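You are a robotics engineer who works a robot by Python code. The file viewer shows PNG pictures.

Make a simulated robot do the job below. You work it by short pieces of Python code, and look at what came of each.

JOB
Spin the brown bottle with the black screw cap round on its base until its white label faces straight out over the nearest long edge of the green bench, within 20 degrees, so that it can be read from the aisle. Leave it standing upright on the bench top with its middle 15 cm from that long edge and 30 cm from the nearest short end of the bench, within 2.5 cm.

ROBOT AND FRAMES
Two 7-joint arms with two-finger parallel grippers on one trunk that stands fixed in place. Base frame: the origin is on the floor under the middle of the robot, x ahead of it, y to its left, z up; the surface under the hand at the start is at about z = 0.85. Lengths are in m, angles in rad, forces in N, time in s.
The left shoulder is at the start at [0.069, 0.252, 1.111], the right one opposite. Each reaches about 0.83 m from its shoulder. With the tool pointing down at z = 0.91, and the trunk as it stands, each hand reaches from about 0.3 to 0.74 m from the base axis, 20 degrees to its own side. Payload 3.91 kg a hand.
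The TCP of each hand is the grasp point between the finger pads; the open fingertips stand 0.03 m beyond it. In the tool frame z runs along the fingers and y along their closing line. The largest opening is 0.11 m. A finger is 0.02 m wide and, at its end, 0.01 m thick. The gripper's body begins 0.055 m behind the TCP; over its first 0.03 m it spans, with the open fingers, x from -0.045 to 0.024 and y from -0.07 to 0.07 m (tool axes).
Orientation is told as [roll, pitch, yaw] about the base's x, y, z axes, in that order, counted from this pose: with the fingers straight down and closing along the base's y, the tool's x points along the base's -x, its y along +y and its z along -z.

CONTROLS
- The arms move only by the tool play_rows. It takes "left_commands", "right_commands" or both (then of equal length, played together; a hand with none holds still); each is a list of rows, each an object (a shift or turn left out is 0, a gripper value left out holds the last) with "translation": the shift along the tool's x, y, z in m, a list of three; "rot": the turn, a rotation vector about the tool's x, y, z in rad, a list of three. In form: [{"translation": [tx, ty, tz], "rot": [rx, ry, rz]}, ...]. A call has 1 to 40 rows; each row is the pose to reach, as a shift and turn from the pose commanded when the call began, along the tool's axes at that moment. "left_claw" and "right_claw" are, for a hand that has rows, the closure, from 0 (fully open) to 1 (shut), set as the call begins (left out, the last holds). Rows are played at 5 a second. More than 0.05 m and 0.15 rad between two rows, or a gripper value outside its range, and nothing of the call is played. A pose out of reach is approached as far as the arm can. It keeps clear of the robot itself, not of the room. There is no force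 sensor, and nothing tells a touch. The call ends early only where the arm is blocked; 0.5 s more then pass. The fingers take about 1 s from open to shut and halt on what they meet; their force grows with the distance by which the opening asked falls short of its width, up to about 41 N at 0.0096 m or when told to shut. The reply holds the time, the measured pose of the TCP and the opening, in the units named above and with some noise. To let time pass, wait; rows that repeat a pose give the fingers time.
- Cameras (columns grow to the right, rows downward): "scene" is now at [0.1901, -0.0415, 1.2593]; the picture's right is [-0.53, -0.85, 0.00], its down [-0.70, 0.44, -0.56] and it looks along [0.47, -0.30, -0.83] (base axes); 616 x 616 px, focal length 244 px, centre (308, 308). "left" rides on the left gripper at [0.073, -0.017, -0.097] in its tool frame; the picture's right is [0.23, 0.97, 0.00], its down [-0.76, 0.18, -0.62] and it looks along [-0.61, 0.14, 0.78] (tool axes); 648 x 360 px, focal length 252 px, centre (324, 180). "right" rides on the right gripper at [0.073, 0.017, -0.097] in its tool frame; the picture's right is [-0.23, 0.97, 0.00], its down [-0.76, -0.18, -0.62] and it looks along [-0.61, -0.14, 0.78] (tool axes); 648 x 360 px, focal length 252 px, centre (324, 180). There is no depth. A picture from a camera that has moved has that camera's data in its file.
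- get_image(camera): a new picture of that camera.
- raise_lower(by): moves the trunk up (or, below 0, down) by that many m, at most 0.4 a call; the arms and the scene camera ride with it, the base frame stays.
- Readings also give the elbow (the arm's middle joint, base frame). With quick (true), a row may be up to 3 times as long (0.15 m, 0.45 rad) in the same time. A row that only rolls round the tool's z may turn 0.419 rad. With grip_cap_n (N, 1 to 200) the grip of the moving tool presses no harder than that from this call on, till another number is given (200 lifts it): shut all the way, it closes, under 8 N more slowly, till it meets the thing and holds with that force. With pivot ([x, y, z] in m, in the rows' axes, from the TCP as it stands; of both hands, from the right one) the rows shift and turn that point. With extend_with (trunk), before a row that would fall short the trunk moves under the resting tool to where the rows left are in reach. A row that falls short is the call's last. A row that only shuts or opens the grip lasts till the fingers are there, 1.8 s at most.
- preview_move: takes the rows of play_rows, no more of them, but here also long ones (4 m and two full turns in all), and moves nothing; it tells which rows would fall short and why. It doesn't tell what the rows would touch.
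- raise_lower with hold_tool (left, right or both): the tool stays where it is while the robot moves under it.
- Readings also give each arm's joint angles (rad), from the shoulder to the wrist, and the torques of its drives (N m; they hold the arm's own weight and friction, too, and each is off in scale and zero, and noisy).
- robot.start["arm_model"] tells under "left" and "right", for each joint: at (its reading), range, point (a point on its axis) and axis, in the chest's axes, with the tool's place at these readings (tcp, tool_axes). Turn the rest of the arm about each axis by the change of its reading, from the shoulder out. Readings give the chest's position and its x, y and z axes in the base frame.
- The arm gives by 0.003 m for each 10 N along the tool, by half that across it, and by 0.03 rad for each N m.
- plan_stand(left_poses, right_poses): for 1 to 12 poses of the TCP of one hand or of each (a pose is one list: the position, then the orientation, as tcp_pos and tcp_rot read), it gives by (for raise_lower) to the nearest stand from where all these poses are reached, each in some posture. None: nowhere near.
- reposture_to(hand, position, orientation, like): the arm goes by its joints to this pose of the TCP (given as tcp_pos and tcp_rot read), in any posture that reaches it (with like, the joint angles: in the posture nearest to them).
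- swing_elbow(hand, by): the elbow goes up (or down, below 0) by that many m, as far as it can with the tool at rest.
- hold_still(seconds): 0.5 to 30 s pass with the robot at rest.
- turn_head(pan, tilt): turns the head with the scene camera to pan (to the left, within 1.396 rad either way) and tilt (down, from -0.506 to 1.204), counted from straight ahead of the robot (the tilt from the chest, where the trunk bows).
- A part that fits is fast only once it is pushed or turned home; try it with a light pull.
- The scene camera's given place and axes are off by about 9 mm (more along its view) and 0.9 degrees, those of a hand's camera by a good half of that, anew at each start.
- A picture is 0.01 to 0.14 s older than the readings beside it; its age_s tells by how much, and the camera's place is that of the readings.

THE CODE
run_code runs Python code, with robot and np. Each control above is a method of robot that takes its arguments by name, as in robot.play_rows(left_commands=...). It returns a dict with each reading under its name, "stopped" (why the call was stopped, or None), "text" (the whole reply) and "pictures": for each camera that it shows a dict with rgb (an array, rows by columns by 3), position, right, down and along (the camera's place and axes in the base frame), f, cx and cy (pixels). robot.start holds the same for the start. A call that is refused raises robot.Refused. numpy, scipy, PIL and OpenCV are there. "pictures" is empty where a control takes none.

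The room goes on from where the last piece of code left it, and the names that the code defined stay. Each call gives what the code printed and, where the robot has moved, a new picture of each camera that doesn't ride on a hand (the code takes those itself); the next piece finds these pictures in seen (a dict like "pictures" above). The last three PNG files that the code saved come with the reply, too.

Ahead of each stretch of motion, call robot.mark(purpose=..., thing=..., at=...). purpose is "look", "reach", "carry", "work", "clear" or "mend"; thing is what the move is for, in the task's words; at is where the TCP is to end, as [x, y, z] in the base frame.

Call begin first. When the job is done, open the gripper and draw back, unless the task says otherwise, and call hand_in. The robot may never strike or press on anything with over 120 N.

Request:
begin()

```text
The code runs in /workdir/runs/start0.
time_s: 0.0
left_tcp_pos: [0.4316, 0.0091, 1.1132]
left_tcp_rot: [0.0, 0.001, -0.001]
left_finger_gap: 0.1102
left_joint angles: [2.264, 0.199, -1.204, 1.656, 1.805, -1.95, 1.536]
left_joint torques: [16.41, 0.27, 7.93, 0.33, -0.06, 0.09, 0.02]
left_elbow: [0.3959, 0.2914, 1.184]
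right_tcp_pos: [0.3547, -0.349, 1.1428]
right_tcp_rot: [-0.001, 0.001, 0.0]
right_finger_gap: 0.1099
right_joint angles: [0.492, 2.175, 0.433, 2.082, 2.288, -1.583, 0.658]
right_joint torques: [6.2, 9.25, 6.67, -5.26, -0.09, -0.06, 0.05]
right_elbow: [0.0979, -0.5174, 1.3106]
trunk travel left (down, up): [-0.375, 0.139]
chest position: [0.0511, 0.0005, 1.1205]
chest axes: [[0.8749, 0.0, -0.4843], [0.0, 1.0, 0.0], [0.4843, 0.0, 0.8749]]
head pan, tilt: [-0.562, 0.979]
at 0 s; pictures: scene
```

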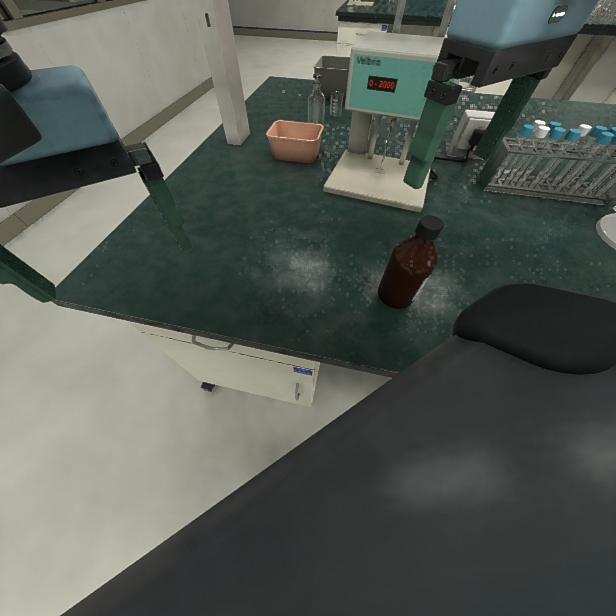

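```python
from PIL import Image
import json
def save(p,name,scale=1,crop=None):
    im=Image.fromarray(np.asarray(p['rgb']).astype(np.uint8))
    if crop: im=im.crop(crop)
    if scale!=1: im=im.resize((int(im.width*scale),int(im.height*scale)),Image.LANCZOS)
    im.save(name)
P={}
for c in ['scene','left','right']:
    r=robot.get_image(camera=c)
    P[c]=r['pictures'][c]
    print(c,{k:v for k,v in P[c].items() if k!='rgb'})
save(P['scene'],'s0.png',2)
save(P['left'],'l0.png',2)
save(P['right'],'r0.png',2)
print(robot.start.keys())
print(robot.start['arm_model'])
print(robot.start['text'])
```

```text
scene {'position': array([ 0.1901, -0.0415,  1.2593]), 'right': array([-0.5322, -0.8466,  0.    ]), 'down': array([-0.7027,  0.4418, -0.5578]), 'along': array([ 0.4722, -0.2969, -0.83  ]), 'f': 244.3, 'cx': 308.0, 'cy': 308.0, 'age_s': 0.052}
left {'position': array([ 0.3611, -0.0077,  1.209 ]), 'right': array([-0.2278,  0.9737, -0.0017]), 'down': array([0.7615, 0.1792, 0.6229]), 'along': array([ 0.6068,  0.1406, -0.7823]), 'f': 252.1, 'cx': 324.0, 'cy': 180.0, 'age_s': 0.021}
right {'position': array([ 0.2826, -0.3309,  1.2388]), 'right': array([2.268e-01, 9.739e-01, 2.000e-04]), 'down': array([ 0.7608, -0.1773,  0.6242]), 'along': array([ 0.608 , -0.1415, -0.7813]), 'f': 252.1, 'cx': 324.0, 'cy': 180.0, 'age_s': 0.034}
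dict_keys(['stopped', 'text', 'time_s', 'left_tcp_pos', 'left_tcp_rot', 'left_finger_gap', 'left_joint angles', 'left_joint torques', 'left_elbow', 'right_tcp_pos', 'right_tcp_rot', 'right_finger_gap', 'right_joint angles', 'right_joint torques', 'right_elbow', 'trunk travel left (down, up)', 'chest position', 'chest axes', 'head pan, tilt', 'pictures', 'arm_model'])
{'left': {'at': [2.26387, 0.19897, -1.20498, 1.65579, 1.80415, -1.94866, 1.53572], 'range': [[-1.15192, 2.96706], [-0.40143, 2.56563], [-2.56563, 2.56563], [0.03491, 2.51327], [-2.86234, 2.86234], [-2.00713, 2.00713], [-3.00197, 3.00197]], 'point': [[0.02, 0.182, 0.0], [0.02, 0.252, 0.0], [0.0953, 0.2717, 0.0625], [0.2684, 0.2903, 0.2202], [0.2759, 0.2026, 0.2732], [0.2445, 0.0086, 0.344], [0.2712, 0.0086, 0.2958]], 'axis': [[0.0, -1.0, 0.0], [-0.639, 0.0, 0.7692], [-0.7541, -0.1977, -0.6264], [0.6511, -0.3506, -0.6732], [0.1502, 0.9289, -0.3385], [-0.8744, -0.0351, -0.484], [-0.4843, -0.0001, 0.8749]], 'slides': [False, False, False, False, False, False, False], 'tcp': [0.3366, 0.0086, 0.1777], 'tool_axes': [[-0.8749, 0.0, -0.4843], [0.0, 1.0, 0.0001], [0.4843, 0.0001, -0.8749]]}, 'right': {'at': [0.49148, 2.17451, 0.43371, 2.0827, 2.28813, -1.58301, 0.65729], 'range': [[-1.15192, 2.96706], [-0.40143, 2.56563], [-2.56563, 2.56563], [0.03491, 2.51327], [-2.86234, 2.86234], [-2.00713, 2.00713], [-3.00197, 3.00197]], 'point': [[0.02, -0.182, 0.0], [0.02, -0.252, 0.0], [-0.0067, -0.3342, 0.05], [-0.0501, -0.5188, 0.1885], [0.0198, -0.4768, 0.2512], [0.1631, -0.3491, 0.3335], [0.1898, -0.3491, 0.2854]], 'axis': [[0.0, -1.0, 0.0], [-0.8816, 0.0, -0.472], [-0.2679, -0.8233, 0.5004], [-0.7231, 0.5151, 0.4603], [0.6863, 0.6113, 0.3941], [0.5343, -0.7914, 0.2969], [0.485, -0.0006, -0.8745]], 'slides': [False, False,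 False, False, False, False, False], 'tcp': [0.2553, -0.3492, 0.1673], 'tool_axes': [[-0.8745, -0.0003, -0.485], [0.0, 1.0, -0.0007], [0.485, -0.0006, -0.8745]]}}
time_s: 0.0
left_tcp_pos: [0.4316, 0.0091, 1.1132]
left_tcp_rot: [0.0, 0.001, -0.001]
left_finger_gap: 0.1102
left_joint angles: [2.264, 0.199, -1.204, 1.656, 1.805, -1.95, 1.536]
left_joint torques: [16.41, 0.27, 7.93, 0.33, -0.06, 0.09, 0.02]
left_elbow: [0.3959, 0.2914, 1.184]
right_tcp_pos: [0.3547, -0.349, 1.1428]
right_tcp_rot: [-0.001, 0.001, 0.0]
right_finger_gap: 0.1099
right_joint angles: [0.492, 2.175, 0.433, 2.082, 2.288, -1.583, 0.658]
right_joint torques: [6.2, 9.25, 6.67, -5.26, -0.09, -0.06, 0.05]
right_elbow: [0.0979, -0.5174, 1.3106]
trunk travel left (down, up): [-0.375, 0.139]
chest position: [0.0511, 0.0005, 1.1205]
chest axes: [[0.8749, 0.0, -0.4843], [0.0, 1.0, 0.0], [0.4843, 0.0, 0.8749]]
head pan, tilt: [-0.562, 0.979]
at 0 s; pictures: s0.png, l0.png, r0.png
```

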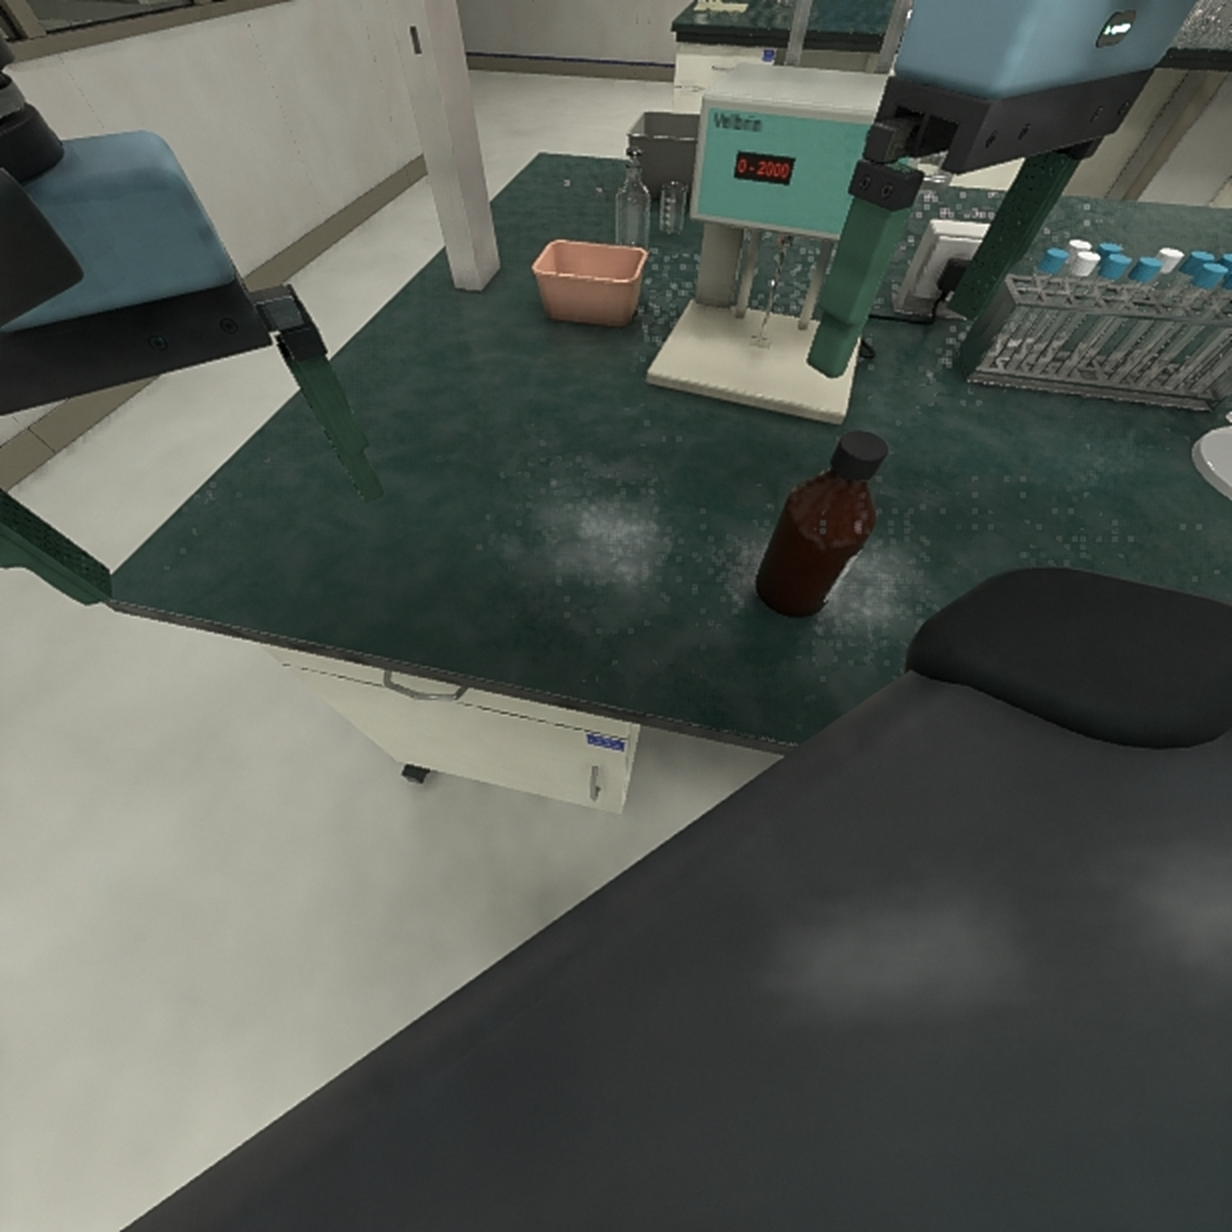

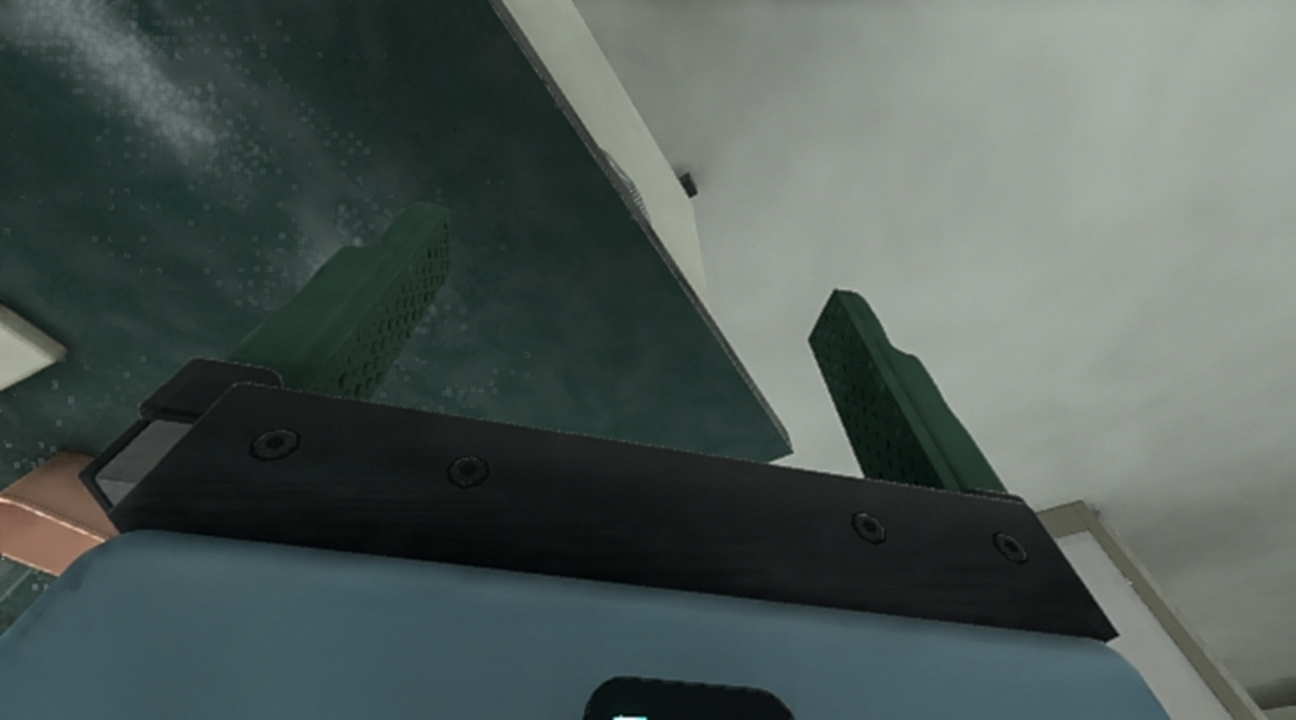

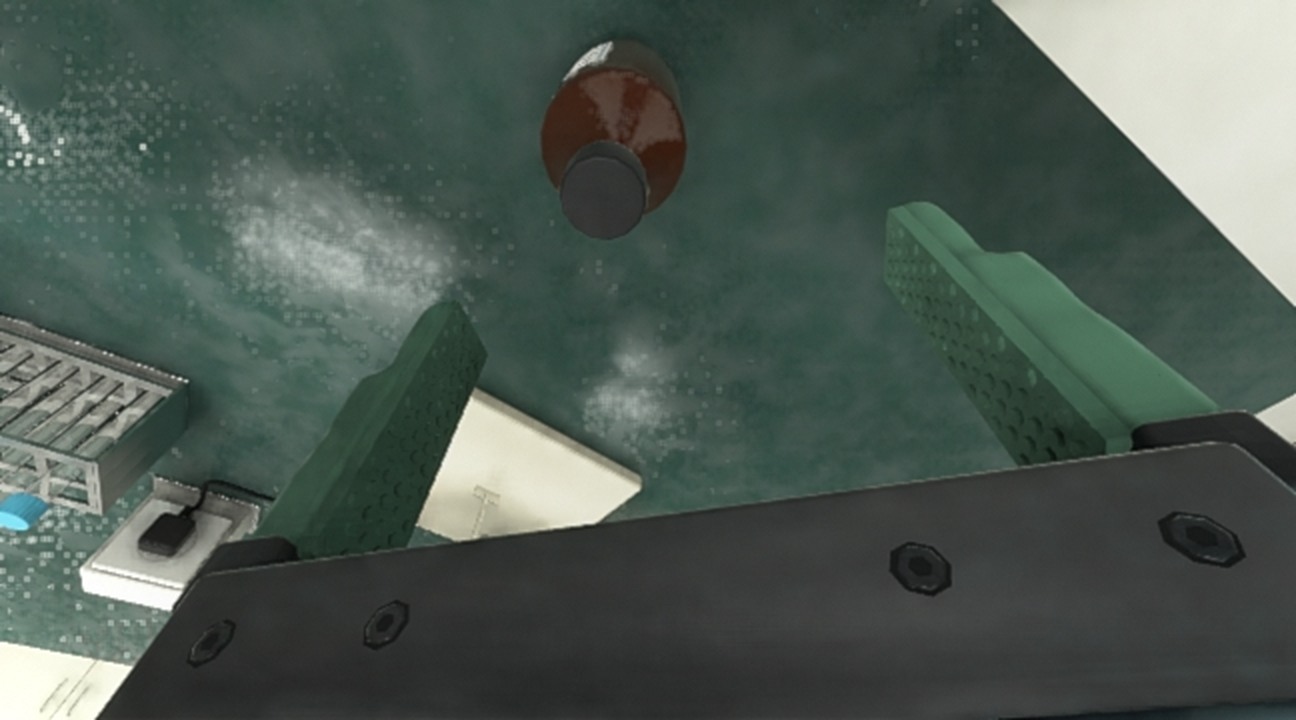

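```python
def ray(p,u,v):
    d=np.array(p['along'])+np.array(p['right'])*(u-p['cx'])/p['f']+np.array(p['down'])*(v-p['cy'])/p['f']
    return np.array(p['position']),d/np.linalg.norm(d)
def onz(p,u,v,z):
    o,d=ray(p,u,v); return o+d*(z-o[2])/d[2]
def proj(p,X):
    d=np.array(X)-np.array(p['position'])
    a=d@np.array(p['along'])
    return np.array([p['cx']+p['f']*(d@np.array(p['right']))/a,p['cy']+p['f']*(d@np.array(p['down']))/a])
def tri(rays):
    A=np.zeros((3,3));b=np.zeros(3)
    for o,d in rays:
        M=np.eye(3)-np.outer(d,d);A+=M;b+=M@o
    X=np.linalg.solve(A,b)
    return X,[np.linalg.norm((np.eye(3)-np.outer(d,d))@(X-o)) for o,d in rays]
S=P['scene'];L=P['left'];R=P['right']
for n,(u,v) in dict(corner=(110,600),e1=(640,712),e2=(795,745),short1=(330,356),short2=(540,153),far=(1232,209),base=(792,590)).items():
    print(n,onz(S,u/2,v/2,0.85))
for n,(u,v) in dict(corner=(791,452),e1=(493,0),s=(770,461)).items():
    print('L',n,onz(L,u/2,v/2,0.85))
for n,(u,v) in dict(e1=(993,0),e2=(1296,306)).items():
    print('R',n,onz(R,u/2,v/2,0.85))
print('cap',tri([ray(S,863/2,446/2),ray(R,603/2,197/2)]))
print('corner',tri([ray(S,110/2,600/2),ray(L,791/2,452/2)]))
print('stirrer',tri([ray(S,647/2,377/2),ray(L,66/2,352/2),ray(R,640/2,478/2)]))
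save(S,'s0c.png',8,(350,200,470,320))
save(R,'r0c.png',8,(250,0,370,130))
save(S,'s0d.png',8,(20,260,140,340))
```

```text
corner [0.71770721 0.24358196 0.85      ]
e1 [ 0.32426521 -0.15113505  0.85      ]
e2 [ 0.22850594 -0.24689355  0.85      ]
short1 [ 1.078786   -0.06947547  0.85      ]
short2 [ 1.84788725 -0.83432067  0.85      ]
far [ 0.62317022 -1.9821094   0.85      ]
base [ 0.35267473 -0.3613258   0.85      ]
L corner [0.72654764 0.23344378 0.85      ]
L e1 [ 0.40006277 -0.09161056  0.85      ]
L s [0.74535682 0.21716174 0.85      ]
R e1 [ 0.35231259 -0.12443704  0.85      ]
R e2 [0.65769282 0.18686843 0.85      ]
cap (array([ 0.35729409, -0.36864454,  1.02255108]), [np.float64(0.00048170871828123605), np.float64(0.0004817087182811878)])
corner (array([0.77939744, 0.27263839, 0.8000742 ]), [np.float64(0.004722868536700866), np.float64(0.004722868536700989)])
stirrer (array([ 0.74691387, -0.44772776,  0.85953157]), [np.float64(0.0029492803700260735), np.float64(0.004418020762596299), np.float64(0.002166237811670512)])
at 0 s; pictures: s0c.png, r0c.png, s0d.png
```

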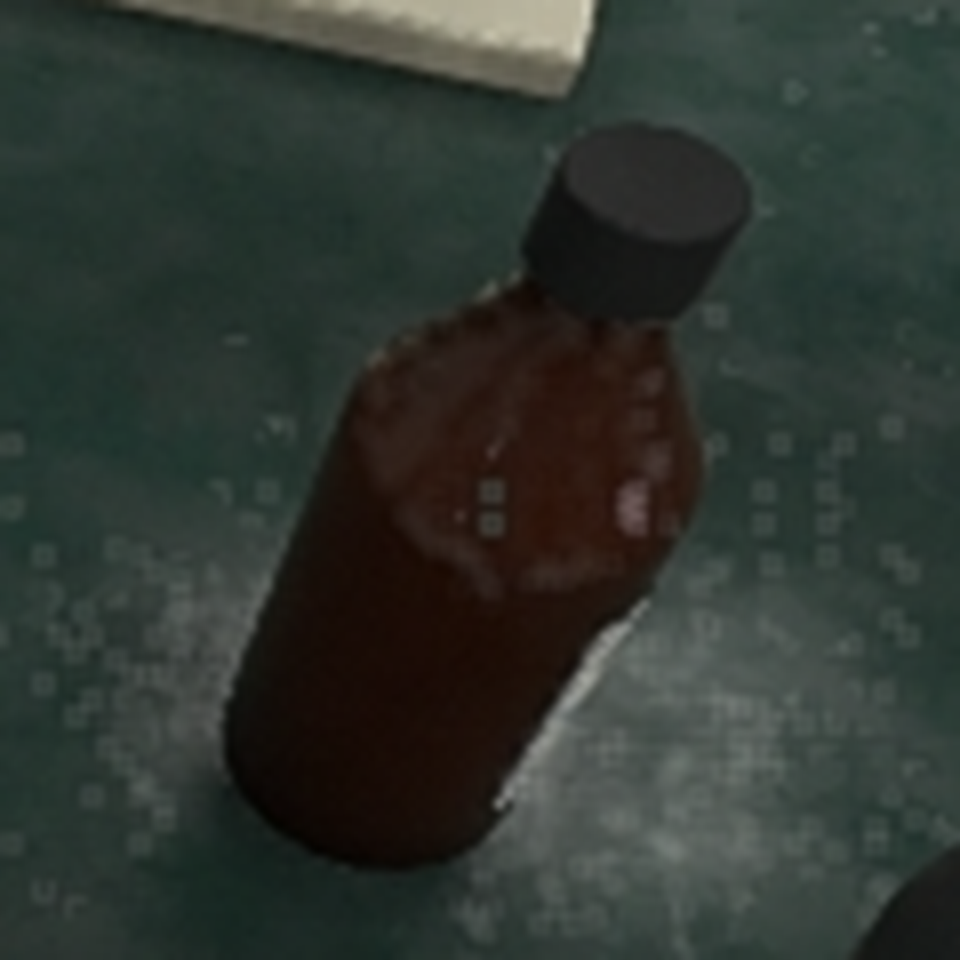

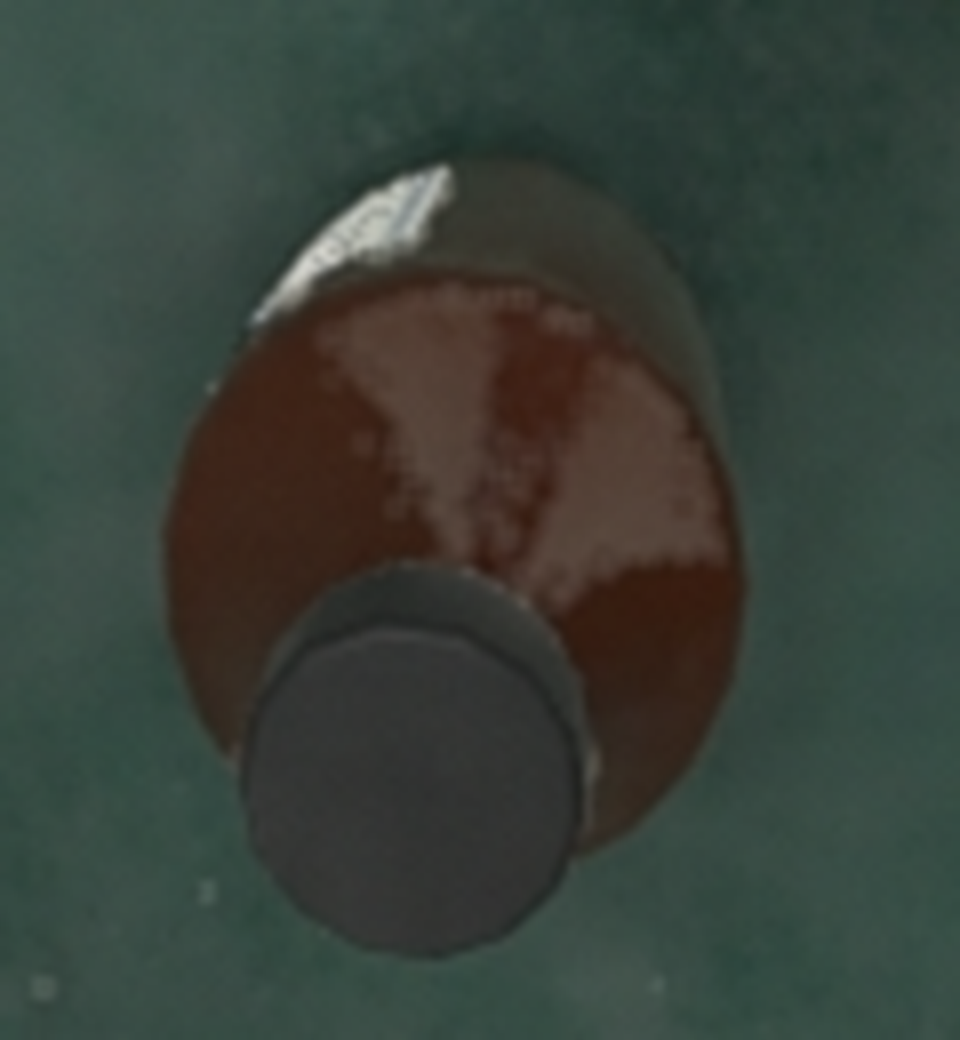

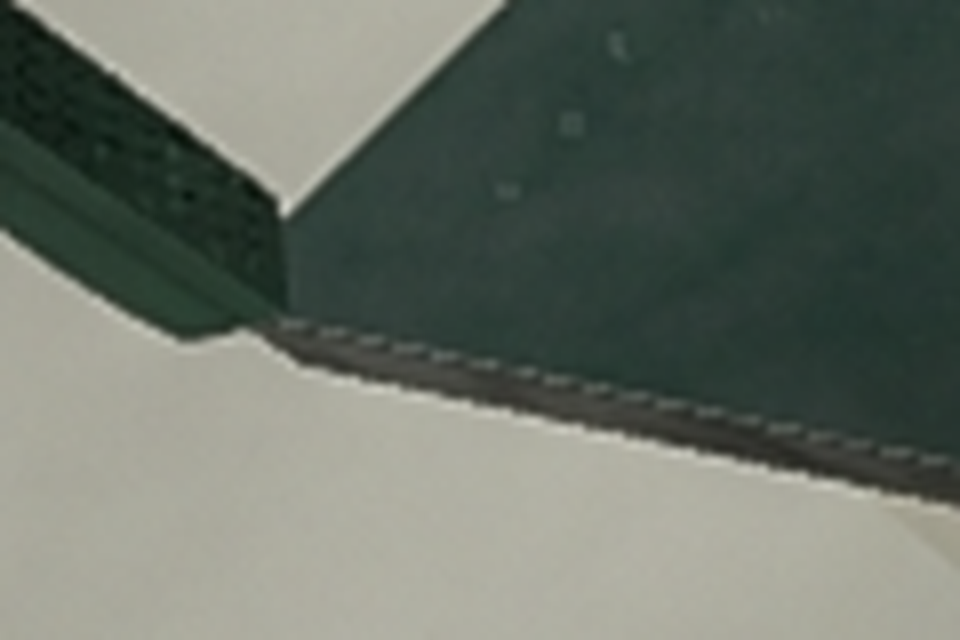

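```python
import cv2
from scipy.ndimage import map_coordinates, gaussian_filter
from scipy.optimize import least_squares
def avg(c,n=5):
    ps=[robot.get_image(camera=c)['pictures'][c] for _ in range(n)]
    q=dict(ps[0]); q['rgb']=np.mean([np.asarray(p['rgb'],float) for p in ps],0)
    for k in ['position','right','down','along']: q[k]=np.mean([p[k] for p in ps],0)
    return q
S=avg('scene');L=avg('left');R=avg('right')
def profile(p,a,b,w=6,n=200):
    a=np.array(a,float);b=np.array(b,float);t=(b-a)/np.linalg.norm(b-a);nn=np.array([-t[1],t[0]])
    ss=np.arange(-w,w+.01,.5)
    out=[]
    for s in ss:
        pts=a+np.outer(np.linspace(0,1,n),b-a)+s*nn
        out.append([map_coordinates(p['rgb'][...,k],[pts[:,1]-.5,pts[:,0]-.5],order=1) for k in range(3)])
    return np.transpose(np.array(out),(0,2,1))
strips=[]
segs={'S_long':(S,(60,301),(392,372)),'S_short':(S,(58,285),(220,127)),'L_long':(L,(248,2),(395,224)),'R_long':(R,(498,2),(646,151))}
for k,(p,a,b) in segs.items():
    pr=profile(p,a,b,8,600)
    strips.append(cv2.resize(np.clip(pr*1.5,0,255).astype(np.uint8),(1200,33*6),interpolation=cv2.INTER_NEAREST)); strips.append(np.full((6,1200,3),255,np.uint8))
Image.fromarray(np.vstack(strips)).save('strips.png')
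save(L,'lc.png',12,(360,190,420,245))
q=dict(S);q['rgb']=255*(S['rgb']/255)**0.6
save(q,'sb.png',9,(365,205,455,315))
```

```text
at 0 s; pictures: strips.png, lc.png, sb.png
```

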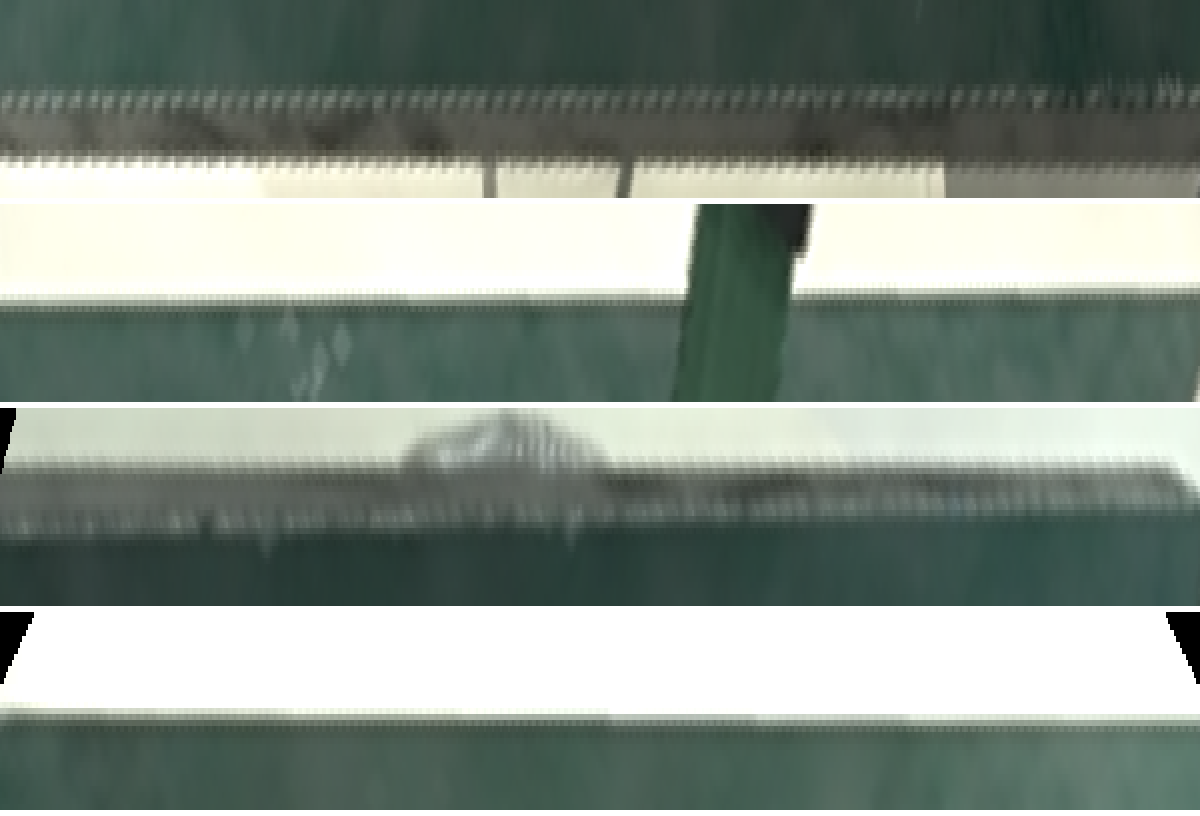

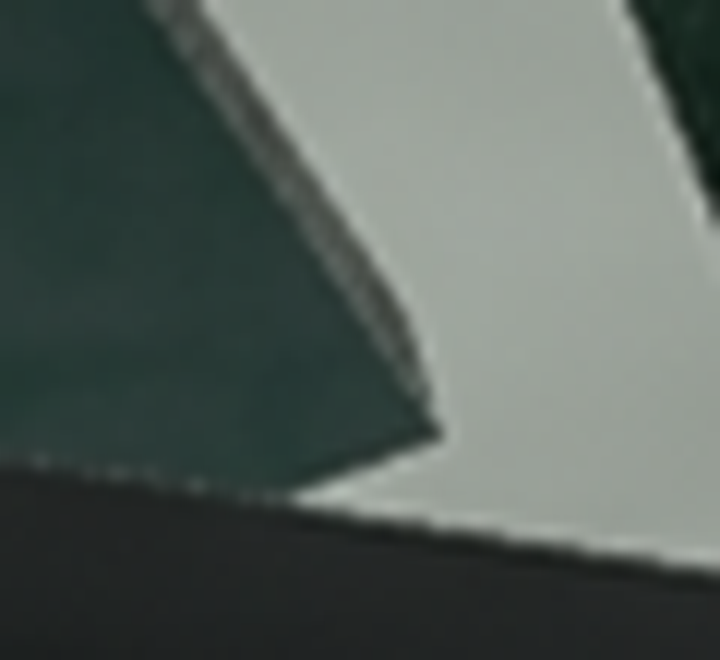

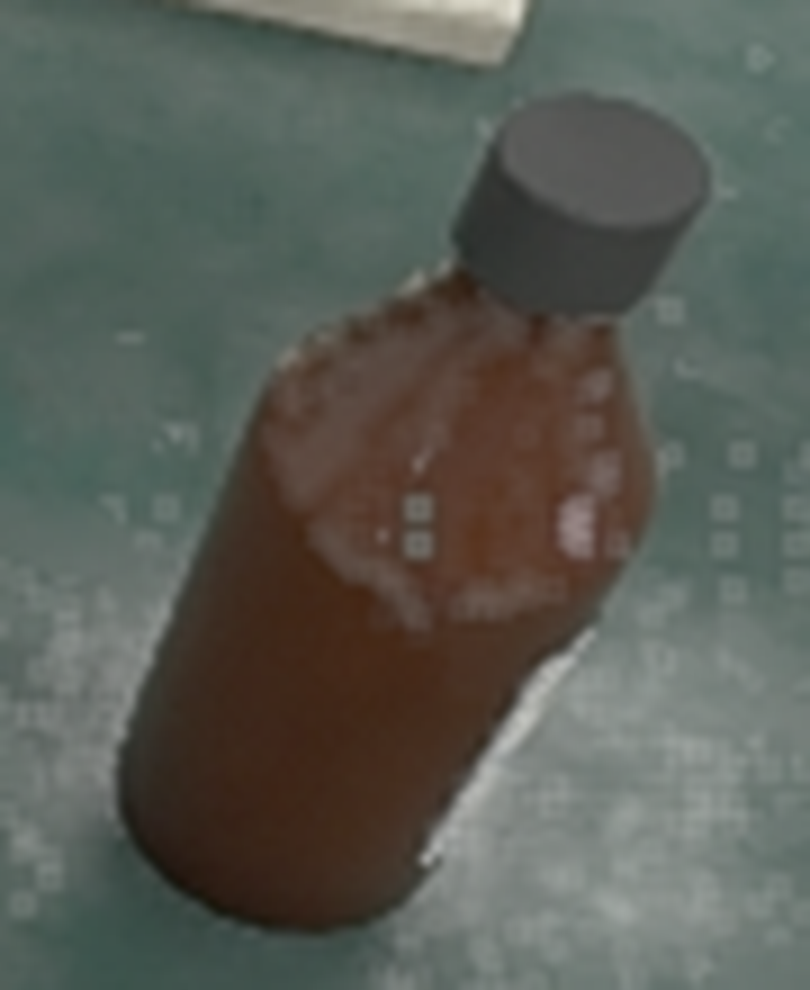

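```python
def off(a,b,s0,s1):
    a=np.array(a,float);b=np.array(b,float);t=(b-a)/np.linalg.norm(b-a);nn=np.array([-t[1],t[0]])
    return a+s0*nn,b+s1*nn
E={'S_long':(S,)+off((60,301),(392,372),.3,-.3),'S_short':(S,)+off((58,285),(220,127),0,-.4),'L_long':(L,)+off((248,2),(395,224),1.75,-.3),'R_long':(R,)+off((498,2),(646,151),.4,.9)}
for z in [0.84,0.85,0.86]:
    print('z',z)
    for k,(p,a,b) in E.items():
        A=onz(p,*a,z);B=onz(p,*b,z);d=B-A
        nrm=np.array([-1,1,0])/2**.5 if 'long' in k else np.array([1,1,0])/2**.5
        print(k,A.round(4),B.round(4),np.degrees(np.arctan2(d[1],d[0])).round(2),(A@nrm).round(4),(B@nrm).round(4))
    c=onz(L,397.1,226.25,z);print('Lcorner',c.round(4),c@np.array([-1,1,0])/2**.5,c@np.array([1,1,0])/2**.5)
# bottle circles
def circfit(obs,x0,fixed):
    pass
def rho(p,pts,z): return np.array([onz(p,u,v,z)[:2] for u,v in pts])
def fitc(q):
    f=least_squares(lambda x:np.linalg.norm(q-x[:2],axis=1)-x[2],[*q.mean(0),.02]);return f.x.round(4),np.abs(f.fun).max().round(4)
sb=lambda pts:[(365+u/9,205+v/9) for u,v in pts]
rc=lambda pts:[(250+u/8,v/8) for u,v in pts]
capS=sb([(497,150),(520,110),(580,93),(660,112),(708,175),(690,212),(620,229),(540,203)])
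capR=rc([(245,780),(290,675),(410,628),(530,675),(582,790),(540,910),(430,960),(295,900)])
baseS=sb([(119,790),(150,860),(220,912),(300,931),(380,915),(425,880)])
shR=rc([(165,560),(200,420),(320,300),(450,268),(600,310),(715,450),(747,590),(700,750),(590,853),(225,745)])
shS=sb([(262,420),(275,375),(300,520),(420,612),(540,612),(630,560),(657,485),(645,430)])
baseR=rc([(440,160),(500,155),(580,178),(650,240),(700,330)])
for z in [1.015,1.02,1.025,1.03]: print('cap',z,fitc(rho(S,capS,z)),fitc(rho(R,capR,z)))
for z in [.95,.96,.97,.98]: print('sh',z,fitc(rho(S,shS,z)),fitc(rho(R,shR,z)))
for z in [.84,.85,.86]: print('base',z,fitc(rho(S,baseS,z)),fitc(rho(R,baseR,z)))
```

```text
z 0.84
S_long [0.7212 0.2419 0.84  ] [ 0.2356 -0.2448  0.84  ] -134.93 -0.3389 -0.3397
S_short [0.7742 0.2432 0.84  ] [ 1.3853 -0.3628  0.84  ] -44.76 0.7194 0.723
L_long [ 0.4041 -0.0938  0.84  ] [0.7303 0.2368 0.84  ] 45.38 -0.352 -0.3489
R_long [ 0.357  -0.1171  0.84  ] [0.6628 0.1937 0.84  ] 45.48 -0.3353 -0.3316
Lcorner [0.7367 0.2439 0.84  ] -0.3484565828249073 0.6933762459808691
z 0.85
S_long [0.7085 0.2351 0.85  ] [ 0.2345 -0.24    0.85  ] -134.93 -0.3347 -0.3355
S_short [0.7602 0.2364 0.85  ] [ 1.3567 -0.3551  0.85  ] -44.76 0.7047 0.7083
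L_long [ 0.4029 -0.0914  0.85  ] [0.7203 0.2302 0.85  ] 45.38 -0.3496 -0.3465
R_long [ 0.3552 -0.1225  0.85  ] [0.6532 0.1806 0.85  ] 45.48 -0.3378 -0.3342
Lcorner [0.7265 0.2371 0.85  ] -0.34608055025246 0.6813576901676025
z 0.86
S_long [0.6959 0.2284 0.86  ] [ 0.2334 -0.2351  0.86  ] -134.93 -0.3306 -0.3313
S_short [0.7463 0.2296 0.86  ] [ 1.3282 -0.3475  0.86  ] -44.76 0.6901 0.6935
L_long [ 0.4018 -0.0891  0.86  ] [0.7103 0.2236 0.86  ] 45.38 -0.3471 -0.3442
R_long [ 0.3533 -0.1279  0.86  ] [0.6437 0.1674 0.86  ] 45.48 -0.3402 -0.3368
Lcorner [0.7163 0.2303 0.86  ] -0.3437045176800126 0.6693391343543357
cap 1.015 (array([ 0.3622, -0.3804,  0.0183]), np.float64(0.0008)) (array([ 0.362 , -0.3699,  0.0191]), np.float64(0.0002))
cap 1.02 (array([ 0.3587, -0.3734,  0.0179]), np.float64(0.0008)) (array([ 0.3602, -0.369 ,  0.0187]), np.float64(0.0002))
cap 1.025 (array([ 0.3552, -0.3665,  0.0176]), np.float64(0.0008)) (array([ 0.3584, -0.3682,  0.0183]), np.float64(0.0002))
cap 1.03 (array([ 0.3517, -0.3596,  0.0172]), np.float64(0.0008)) (array([ 0.3567, -0.3673,  0.0178]), np.float64(0.0002))
sh 0.95 (array([ 0.3573, -0.3729,  0.0392]), np.float64(0.0031)) (array([ 0.3593, -0.3676,  0.0399]), np.float64(0.0005))
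sh 0.96 (array([ 0.3519, -0.3622,  0.0379]), np.float64(0.003)) (array([ 0.3566, -0.3664,  0.0385]), np.float64(0.0004))
sh 0.97 (array([ 0.3465, -0.3515,  0.0366]), np.float64(0.0029)) (array([ 0.354 , -0.3651,  0.0371]), np.float64(0.0004))
sh 0.98 (array([ 0.3411, -0.3407,  0.0354]), np.float64(0.0028)) (array([ 0.3513, -0.3638,  0.0357]), np.float64(0.0004))
base 0.84 (array([ 0.3589, -0.3707,  0.0375]), np.float64(0.0003)) (array([ 0.3587, -0.3675,  0.0397]), np.float64(0.0003))
base 0.85 (array([ 0.3549, -0.3628,  0.0366]), np.float64(0.0003)) (array([ 0.3568, -0.3666,  0.0387]), np.float64(0.0003))
base 0.86 (array([ 0.3509, -0.355 ,  0.0357]), np.float64(0.0003)) (array([ 0.3549, -0.3657,  0.0377]), np.float64(0.0003))
at 0 s; pictures: none, as the robot has not moved
```

```python
from scipy.spatial.transform import Rotation as Rot
def oncyl(p,u,v,c,r):
    o,d=ray(p,u,v); oc=o[:2]-np.array(c[:2]); a=d[:2]@d[:2]; b=2*oc@d[:2]; cc=oc@oc-r*r
    D=b*b-4*a*cc
    t=(-b-np.sqrt(max(D,0)))/(2*a); X=o+t*d
    return np.degrees(np.arctan2(X[1]-c[1],X[0]-c[0]))%360,X[2],D>0
for uv in rc([(452,170),(428,243)]): print('R',oncyl(R,*uv,(0.3575,-0.367),0.039))
for uv in sb([(420,860),(480,755),(540,660)]): print('S',oncyl(S,*uv,(0.3572,-0.3675),0.0372))
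R0=np.diag([-1.,1,-1])
def Rtool(rpy): return Rot.from_euler('xyz',rpy).as_matrix()@R0
cmd={'pos':np.array([0.3547,-0.349,1.1428]),'yaw':0.0}
def rows_for(path,cmd):
    Rc=Rtool([0,0,cmd['yaw']])
    return [{'translation':(Rc.T@(np.array(p)-cmd['pos'])).tolist(),'rot':[0,0,float(-(y-cmd['yaw']))]} for p,y in path]
for y0 in [50,70,85]:
    a=np.radians(y0);b=np.radians(y0-120)
    path=[((.358,-.368,1.045),a),((.358,-.368,.98),a),((.358,-.368,.98),(a+b)/2),((.358,-.368,.98),b),((.43,-.31,1.0),b),((.51,-.22,1.0),b),((.57,-.14,1.0),b),((.622,-.07,1.0),b),((.622,-.07,.98),b),((.622,-.07,1.09),b)]
    r=robot.preview_move(right_commands=rows_for(path,cmd))
    print(y0,r['text'])
```

```text
R (np.float64(172.7569547228423), np.float64(0.8630402502070929), np.True_)
R (np.float64(171.5765458954785), np.float64(0.9356820567413744), np.True_)
S (np.float64(178.2630881142097), np.float64(0.8648585664549824), np.True_)
S (np.float64(176.14710877755823), np.float64(0.9029185999936531), np.True_)
S (np.float64(177.76876931150895), np.float64(0.9320608533058523), np.True_)
50 right hand would fall short: row 7, 8, 9, 10 (row 7: joint 2 at its end (1 is at the shoulder); short by 0.037 m and 0.0 rad; another posture of the arm reaches the last pose; with extend_with the robot looks for a place from which the rows are in reach)
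70 right hand would fall short: row 7, 8, 9, 10 (row 7: joint 2 at its end (1 is at the shoulder); short by 0.036 m and 0.0 rad; another posture of the arm reaches the last pose; with extend_with the robot looks for a place from which the rows are in reach)
85 right hand would fall short: row 7, 8, 9, 10 (row 7: joint 2 at its end (1 is at the shoulder); short by 0.036 m and 0.0 rad; another posture of the arm reaches the last pose; with extend_with the robot looks for a place from which the rows are in reach)
at 0 s; pictures: scene
```

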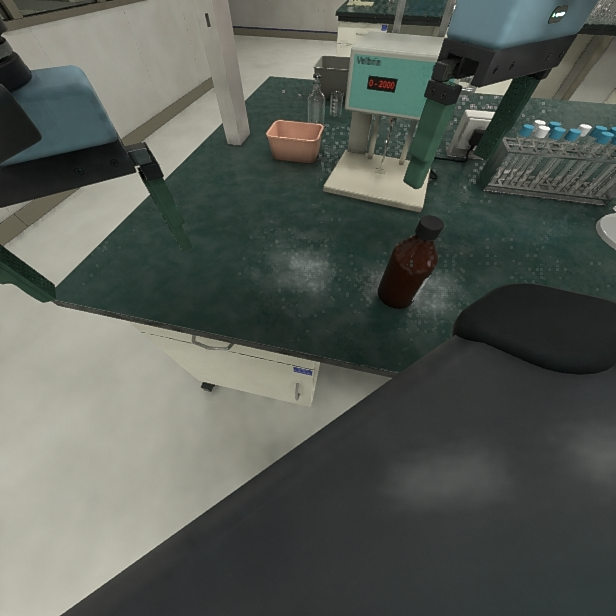

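```python
AM=robot.start['arm_model']
CP=np.array(robot.start['chest position']);CA=np.array(robot.start['chest axes']).T
def fk(q,side='right',CP=CP,CA=CA):
    m=AM[side];Rr=np.eye(3);t=np.zeros(3);pts=[]
    for i in range(7):
        a=np.array(m['axis'][i]);a=a/np.linalg.norm(a);p=np.array(m['point'][i])
        pts.append(Rr@p+t)
        Ri=Rot.from_rotvec(a*(q[i]-m['at'][i])).as_matrix()
        t=Rr@(p-Ri@p)+t;Rr=Rr@Ri
    tcp=Rr@np.array(m['tcp'])+t;ax=Rr@np.array(m['tool_axes']).T
    return CP+CA@tcp,CA@ax,[CP+CA@p for p in pts]
q0=np.array(AM['right']['at']);print(fk(q0))
rng=np.array(AM['right']['range'])
def ik(pos,yaw,qi,lim=True,w=1e-3):
    Rt=Rtool([0,0,yaw])
    def f(q):
        p,A,_=fk(q);return np.r_[p-pos,0.3*Rot.from_matrix(A@Rt.T).as_rotvec(),w*(q-qi)]
    s=least_squares(f,np.clip(qi,rng[:,0]+1e-3,rng[:,1]-1e-3),bounds=(rng[:,0],rng[:,1]))
    return s.x,np.linalg.norm(s.fun[:6])
rs=np.random.RandomState(0)
for name,pos,yaw in [('grasp',np.array([.358,-.368,.975]),np.radians(70)),('goal',np.array([.622,-.07,.975]),np.radians(-50))]:
    sol=[]
    for k in range(120):
        q,e=ik(pos,yaw,rs.uniform(rng[:,0],rng[:,1]),w=1e-4)
        if e<1e-3: sol.append((q,fk(q)[2][3]))
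    sol.sort(key=lambda s:(s[0][1]>1.57,s[0][5]>0,s[1][2]))
    print(name,len(sol))
    last=None
    for q,el in sol:
        if last is None or np.abs(q-last).max()>0.15: print(q.round(2),el.round(3)); last=q
```

```text
(array([ 0.35548536, -0.3487    ,  1.14322898]), array([[-9.9998555e-01, -3.3901000e-04,  8.0615000e-04],
       [-3.0000000e-04,  1.0000000e+00, -6.0000000e-04],
       [-8.0615000e-04, -6.1243000e-04, -9.9998555e-01]]), [array([ 0.068598, -0.1815  ,  1.110814]), array([ 0.068598, -0.2515  ,  1.110814]), array([ 0.06945317, -0.3337    ,  1.16748981]), array([ 0.09855806, -0.5183    ,  1.30968208]), array([ 0.19007918, -0.4763    ,  1.33068574]), array([ 0.35531024, -0.3486    ,  1.33328982]), array([ 0.35537524, -0.3486    ,  1.27827632])])
grasp 63
[ 1.13  1.25 -0.29  2.3   1.6  -2.01 -0.34] [ 0.159 -0.564  1.034]
[ 1.32  1.36 -0.55  2.3   1.65 -1.87 -0.35] [ 0.148 -0.574  1.072]
[ 1.92  1.45 -1.21  2.3   1.69 -1.74 -0.36] [ 0.139 -0.578  1.111]
[ 2.45  1.45 -1.77  2.3   1.72 -1.67 -0.37] [ 0.135 -0.578  1.13 ]
[ 1.13  1.25 -0.29  2.3  -1.54  2.01  2.81] [ 0.159 -0.564  1.034]
[ 1.3   1.35 -0.53  2.3  -1.5   1.88  2.8 ] [ 0.148 -0.573  1.069]
[ 1.69  1.43 -0.97  2.3  -1.46  1.77  2.79] [ 0.141 -0.578  1.1  ]
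[ 1.92  1.45 -1.21  2.3  -1.45  1.74  2.78] [ 0.139 -0.578  1.111]
[ 2.66  1.44 -1.99  2.3  -1.41  1.64  2.77] [ 0.133 -0.578  1.139]
[-0.83  1.69  1.52  2.3   1.71 -1.69 -0.37] [ 0.136 -0.578  1.125]
[-0.61  1.69  1.28  2.3   1.72 -1.66 -0.37] [ 0.134 -0.578  1.134]
[-0.44  1.7   1.11  2.3   1.73 -1.64 -0.37] [ 0.133 -0.578  1.141]
[ 0.01  1.77  0.61  2.3   1.77 -1.53 -0.39] [ 0.129 -0.575  1.17 ]
[ 0.31  1.97  0.21  2.3   1.86 -1.31 -0.45] [ 0.124 -0.556  1.236]
[ 0.35  2.12  0.08  2.3   1.94 -1.15 -0.51] [ 0.125 -0.534  1.28 ]
[ 0.36  2.36 -0.05  2.3   2.1  -0.92 -0.63] [ 0.132 -0.487  1.339]
[ 0.34  2.51 -0.12  2.3   2.23 -0.79 -0.75] [ 0.141 -0.451  1.369]
[-0.91  1.69  1.6   2.3  -1.43  1.7   2.78] [ 0.136 -0.578  1.122]
[-0.69  1.69  1.37  2.3  -1.42  1.67  2.77] [ 0.135 -0.578  1.13 ]
[-0.08  1.74  0.71  2.3  -1.38  1.56  2.76] [ 0.13  -0.576  1.162]
[ 0.07  1.78  0.54  2.3  -1.36  1.51  2.75] [ 0.128 -0.573  1.177]
[ 0.36  2.15  0.06  2.3  -1.19  1.12  2.62] [ 0.125 -0.529  1.288]
[ 0.35  2.43 -0.09  2.3  -0.98  0.85  2.45] [ 0.137 -0.47   1.354]
goal 41
[ 1.84  0.06 -0.86  1.04  0.96 -2.01  1.63] [ 0.397 -0.248  1.051]
[ 1.94  0.13 -1.1   1.04  1.21 -1.89  1.7 ] [ 0.401 -0.268  1.08 ]
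[ 2.08  0.18 -1.38  1.04  1.48 -1.74  1.73] [ 0.401 -0.281  1.118]
[ 2.42  0.12 -2.08  1.04  2.11 -1.37  1.65] [ 0.387 -0.265  1.211]
[ 2.56  0.01 -2.4   1.04  2.45 -1.23  1.53] [ 0.374 -0.236  1.245]
[ 2.61 -0.06 -2.57  1.04  2.64 -1.18  1.44] [ 0.367 -0.216  1.258]
[ 1.84  0.06 -0.86  1.04 -2.18  2.01 -1.51] [ 0.397 -0.248  1.051]
[ 1.91  0.11 -1.04  1.04 -1.99  1.92 -1.46] [ 0.4   -0.264  1.072]
[ 2.01  0.16 -1.24  1.04 -1.79  1.81 -1.42] [ 0.402 -0.276  1.099]
[ 2.11  0.18 -1.45  1.04 -1.6   1.7  -1.41] [ 0.401 -0.282  1.127]
[ 2.27  0.18 -1.76  1.04 -1.33  1.54 -1.42] [ 0.396 -0.28   1.169]
[ 2.36  0.15 -1.96  1.04 -1.15  1.43 -1.46] [ 0.391 -0.273  1.195]
[ 2.61 -0.06 -2.57  1.04 -0.5   1.18 -1.7 ] [ 0.367 -0.216  1.258]
at 0 s; pictures: none, as the robot has not moved
```

```python
for zt in [1.07,1.09]:
  for j1 in [1.0,1.2,1.4,1.7,2.0]:
    pos=np.array([.358,-.368,zt]);yaw=np.radians(70);Rt=Rtool([0,0,yaw])
    def f(q):
        p,A,_=fk(q);return np.r_[p-pos,0.3*Rot.from_matrix(A@Rt.T).as_rotvec(),0.1*(q[0]-j1)]
    s=least_squares(f,[j1,1.4,0.7-j1,2.2,1.7,-1.75,-.35],bounds=(rng[:,0],rng[:,1]));q=s.x
    print('z',zt,'q',q.round(2),'err',np.linalg.norm(s.fun[:6]).round(4),'elbow',fk(q)[2][3].round(3))
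    for u in [.2,.4,.6,.8,.9]:
        p,A,pts=fk(q0+(q-q0)*u);print('    ',u,p.round(3),'tilt',np.degrees(np.arccos(-A[2,2])).round(1),'elb',pts[3].round(3))
```

```text
z 1.07 q [ 1.19  1.39 -0.13  2.28  1.84 -2.01 -0.37] err 0.0426 elbow [ 0.132 -0.578  1.08 ]
     0.2 [ 0.338 -0.384  1.129] tilt 1.3 elb [ 0.078 -0.548  1.265]
     0.4 [ 0.327 -0.404  1.107] tilt 2.6 elb [ 0.07  -0.569  1.216]
     0.6 [ 0.323 -0.411  1.084] tilt 3.7 elb [ 0.078 -0.581  1.166]
     0.8 [ 0.327 -0.404  1.063] tilt 4.2 elb [ 0.099 -0.584  1.119]
     0.9 [ 0.331 -0.397  1.055] tilt 4.3 elb [ 0.114 -0.582  1.098]
z 1.07 q [ 1.37  1.37 -0.31  2.27  1.84 -2.01 -0.34] err 0.0345 elbow [ 0.143 -0.576  1.084]
     0.2 [ 0.337 -0.388  1.129] tilt 1.8 elb [ 0.073 -0.548  1.264]
     0.4 [ 0.325 -0.41   1.107] tilt 3.5 elb [ 0.065 -0.57   1.212]
     0.6 [ 0.323 -0.414  1.082] tilt 4.7 elb [ 0.075 -0.582  1.161]
     0.8 [ 0.33  -0.403  1.062] tilt 4.8 elb [ 0.102 -0.584  1.116]
     0.9 [ 0.336 -0.393  1.055] tilt 4.5 elb [ 0.121 -0.581  1.098]
z 1.07 q [ 1.53  1.36 -0.48  2.25  1.85 -2.01 -0.33] err 0.0263 elbow [ 0.153 -0.574  1.091]
     0.2 [ 0.335 -0.393  1.13 ] tilt 2.2 elb [ 0.068 -0.549  1.262]
     0.4 [ 0.323 -0.415  1.106] tilt 4.4 elb [ 0.059 -0.571  1.209]
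     0.6 [ 0.323 -0.417  1.081] tilt 5.8 elb [ 0.073 -0.582  1.157]
     0.8 [ 0.333 -0.402  1.062] tilt 5.5 elb [ 0.106 -0.583  1.115]
     0.9 [ 0.341 -0.39   1.057] tilt 4.5 elb [ 0.128 -0.58   1.101]
z 1.07 q [ 1.77  1.35 -0.73  2.22  1.87 -2.01 -0.31] err 0.0136 elbow [ 0.164 -0.572  1.105]
     0.2 [ 0.333 -0.398  1.131] tilt 2.9 elb [ 0.062 -0.55   1.26 ]
     0.4 [ 0.321 -0.421  1.105] tilt 5.9 elb [ 0.052 -0.572  1.203]
     0.6 [ 0.323 -0.419  1.079] tilt 7.6 elb [ 0.07  -0.583  1.151]
     0.8 [ 0.336 -0.4    1.063] tilt 6.4 elb [ 0.111 -0.583  1.116]
     0.9 [ 0.345 -0.386  1.06 ] tilt 4.5 elb [ 0.136 -0.579  1.107]
z 1.07 q [ 2.    1.34 -0.96  2.2   1.89 -2.01 -0.3 ] err 0.0007 elbow [ 0.17  -0.57   1.121]
     0.2 [ 0.33  -0.403  1.131] tilt 3.7 elb [ 0.056 -0.551  1.258]
     0.4 [ 0.318 -0.426  1.105] tilt 7.5 elb [ 0.046 -0.573  1.198]
     0.6 [ 0.322 -0.421  1.078] tilt 9.5 elb [ 0.068 -0.584  1.146]
     0.8 [ 0.338 -0.398  1.065] tilt 7.5 elb [ 0.114 -0.582  1.118]
     0.9 [ 0.348 -0.383  1.065] tilt 4.5 elb [ 0.142 -0.577  1.115]
z 1.09 q [ 1.19  1.42 -0.09  2.27  1.89 -2.01 -0.38] err 0.0524 elbow [ 0.125 -0.58   1.09 ]
     0.2 [ 0.338 -0.382  1.132] tilt 1.5 elb [ 0.077 -0.546  1.268]
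     0.4 [ 0.326 -0.402  1.115] tilt 2.9 elb [ 0.069 -0.567  1.22 ]
     0.6 [ 0.321 -0.409  1.095] tilt 4.1 elb [ 0.074 -0.58   1.172]
     0.8 [ 0.323 -0.405  1.077] tilt 4.8 elb [ 0.094 -0.584  1.127]
     0.9 [ 0.326 -0.4    1.07 ] tilt 5.1 elb [ 0.108 -0.583  1.107]
z 1.09 q [ 1.39  1.4  -0.29  2.26  1.88 -2.01 -0.35] err 0.0447 elbow [ 0.138 -0.578  1.091]
     0.2 [ 0.336 -0.387  1.132] tilt 2.0 elb [ 0.072 -0.548  1.265]
     0.4 [ 0.324 -0.408  1.113] tilt 3.9 elb [ 0.063 -0.569  1.215]
     0.6 [ 0.321 -0.413  1.092] tilt 5.3 elb [ 0.072 -0.581  1.165]
     0.8 [ 0.327 -0.404  1.074] tilt 5.7 elb [ 0.098 -0.584  1.122]
     0.9 [ 0.333 -0.396  1.068] tilt 5.5 elb [ 0.116 -0.582  1.105]
z 1.09 q [ 1.57  1.38 -0.48  2.24  1.88 -2.01 -0.33] err 0.0365 elbow [ 0.149 -0.576  1.097]
     0.2 [ 0.335 -0.392  1.133] tilt 2.5 elb [ 0.067 -0.549  1.263]
     0.4 [ 0.322 -0.414  1.112] tilt 5.0 elb [ 0.057 -0.57   1.21 ]
     0.6 [ 0.321 -0.416  1.09 ] tilt 6.6 elb [ 0.07  -0.582  1.16 ]
     0.8 [ 0.331 -0.403  1.073] tilt 6.5 elb [ 0.102 -0.584  1.119]
     0.9 [ 0.338 -0.391  1.069] tilt 5.7 elb [ 0.124 -0.581  1.106]
z 1.09 q [ 1.83  1.36 -0.74  2.21  1.9  -2.01 -0.31] err 0.0239 elbow [ 0.161 -0.573  1.11 ]
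     0.2 [ 0.332 -0.398  1.133] tilt 3.3 elb [ 0.06  -0.55   1.261]
     0.4 [ 0.32  -0.421  1.111] tilt 6.6 elb [ 0.05  -0.572  1.204]
     0.6 [ 0.322 -0.419  1.087] tilt 8.6 elb [ 0.068 -0.583  1.152]
     0.8 [ 0.335 -0.4    1.073] tilt 7.6 elb [ 0.108 -0.583  1.118]
     0.9 [ 0.344 -0.386  1.072] tilt 5.7 elb [ 0.134 -0.579  1.111]
z 1.09 q [ 2.06  1.34 -0.98  2.18  1.92 -2.01 -0.3 ] err 0.0109 elbow [ 0.168 -0.57   1.126]
     0.2 [ 0.33  -0.403  1.134] tilt 4.2 elb [ 0.054 -0.551  1.258]
     0.4 [ 0.317 -0.426  1.109] tilt 8.4 elb [ 0.044 -0.573  1.198]
     0.6 [ 0.322 -0.421  1.086] tilt 10.6 elb [ 0.067 -0.584  1.146]
     0.8 [ 0.338 -0.397  1.075] tilt 8.6 elb [ 0.114 -0.582  1.12 ]
     0.9 [ 0.348 -0.383  1.077] tilt 5.6 elb [ 0.141 -0.578  1.119]
at 0 s; pictures: none, as the robot has not moved
```

```python
pos=np.array([.358,-.368,1.09]);yaw=np.radians(70);Rt=Rtool([0,0,yaw]);j1=2.3
def f(q):
    p,A,_=fk(q);return np.r_[p-pos,0.3*Rot.from_matrix(A@Rt.T).as_rotvec(),0.1*(q[0]-j1)]
s=least_squares(f,[j1,1.4,0.7-j1,2.2,1.7,-1.75,-.35],bounds=(rng[:,0],rng[:,1]));qg=s.x
print(qg.round(3),np.linalg.norm(s.fun[:6]))
zmin=9
for u in np.linspace(0,1,21):
    p,A,pts=fk(q0+(qg-q0)*u)
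    tips=[p+A@np.array([sx,sy,.03]) for sx in(-.01,.01) for sy in(-.065,.065)]
    zmin=min(zmin,min(t[2] for t in tips))
print('lowest fingertip',zmin)
if zmin>1.032 and np.linalg.norm(s.fun[:6])<1e-3:
    robot.mark(purpose='reach',thing='brown bottle with the black screw cap',at=pos.tolist())
    r=robot.reposture_to(hand='right',position=pos.tolist(),orientation=[0,0,float(yaw)],like=qg.tolist())
    print(r['text'])
    cmd={'pos':pos.copy(),'yaw':float(yaw)}
    R1=avg('right');S1=avg('scene');st1=r
    save(R1,'r1.png',2)
```

```text
[ 2.3    1.34  -1.23   2.161  1.949 -1.995 -0.309] 5.938798333681959e-08
lowest fingertip 1.0371049529730447
time_s: 4.3
left_tcp_pos: [0.4318, 0.0091, 1.1128]
left_tcp_rot: [0.0, 0.001, -0.001]
left_finger_gap: 0.1102
left_joint angles: [2.194, 0.202, -1.21, 1.676, 1.763, -1.941, 1.534]
left_joint torques: [16.78, 0.35, 8.66, 0.35, 0.08, -0.03, 0.01]
left_elbow: [0.3928, 0.2915, 1.1849]
right_tcp_pos: [0.3582, -0.3686, 1.0906]
right_tcp_rot: [-0.001, 0.001, 1.215]
right_finger_gap: 0.1099
right_joint angles: [1.979, 1.326, -0.958, 2.183, 1.888, -2.019, -0.293]
right_joint torques: [8.24, -0.11, 7.56, -1.86, -0.18, -0.03, 0.07]
right_elbow: [0.1705, -0.569, 1.141]
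trunk travel left (down, up): [-0.375, 0.139]
chest position: [0.0491, 0.0007, 1.137]
chest axes: [[0.8869, 0.0, -0.462], [0.0, 1.0, 0.0], [0.462, 0.0, 0.8869]]
head pan, tilt: [-0.562, 0.979]
at 4 s; pictures: scene, r1.png
```

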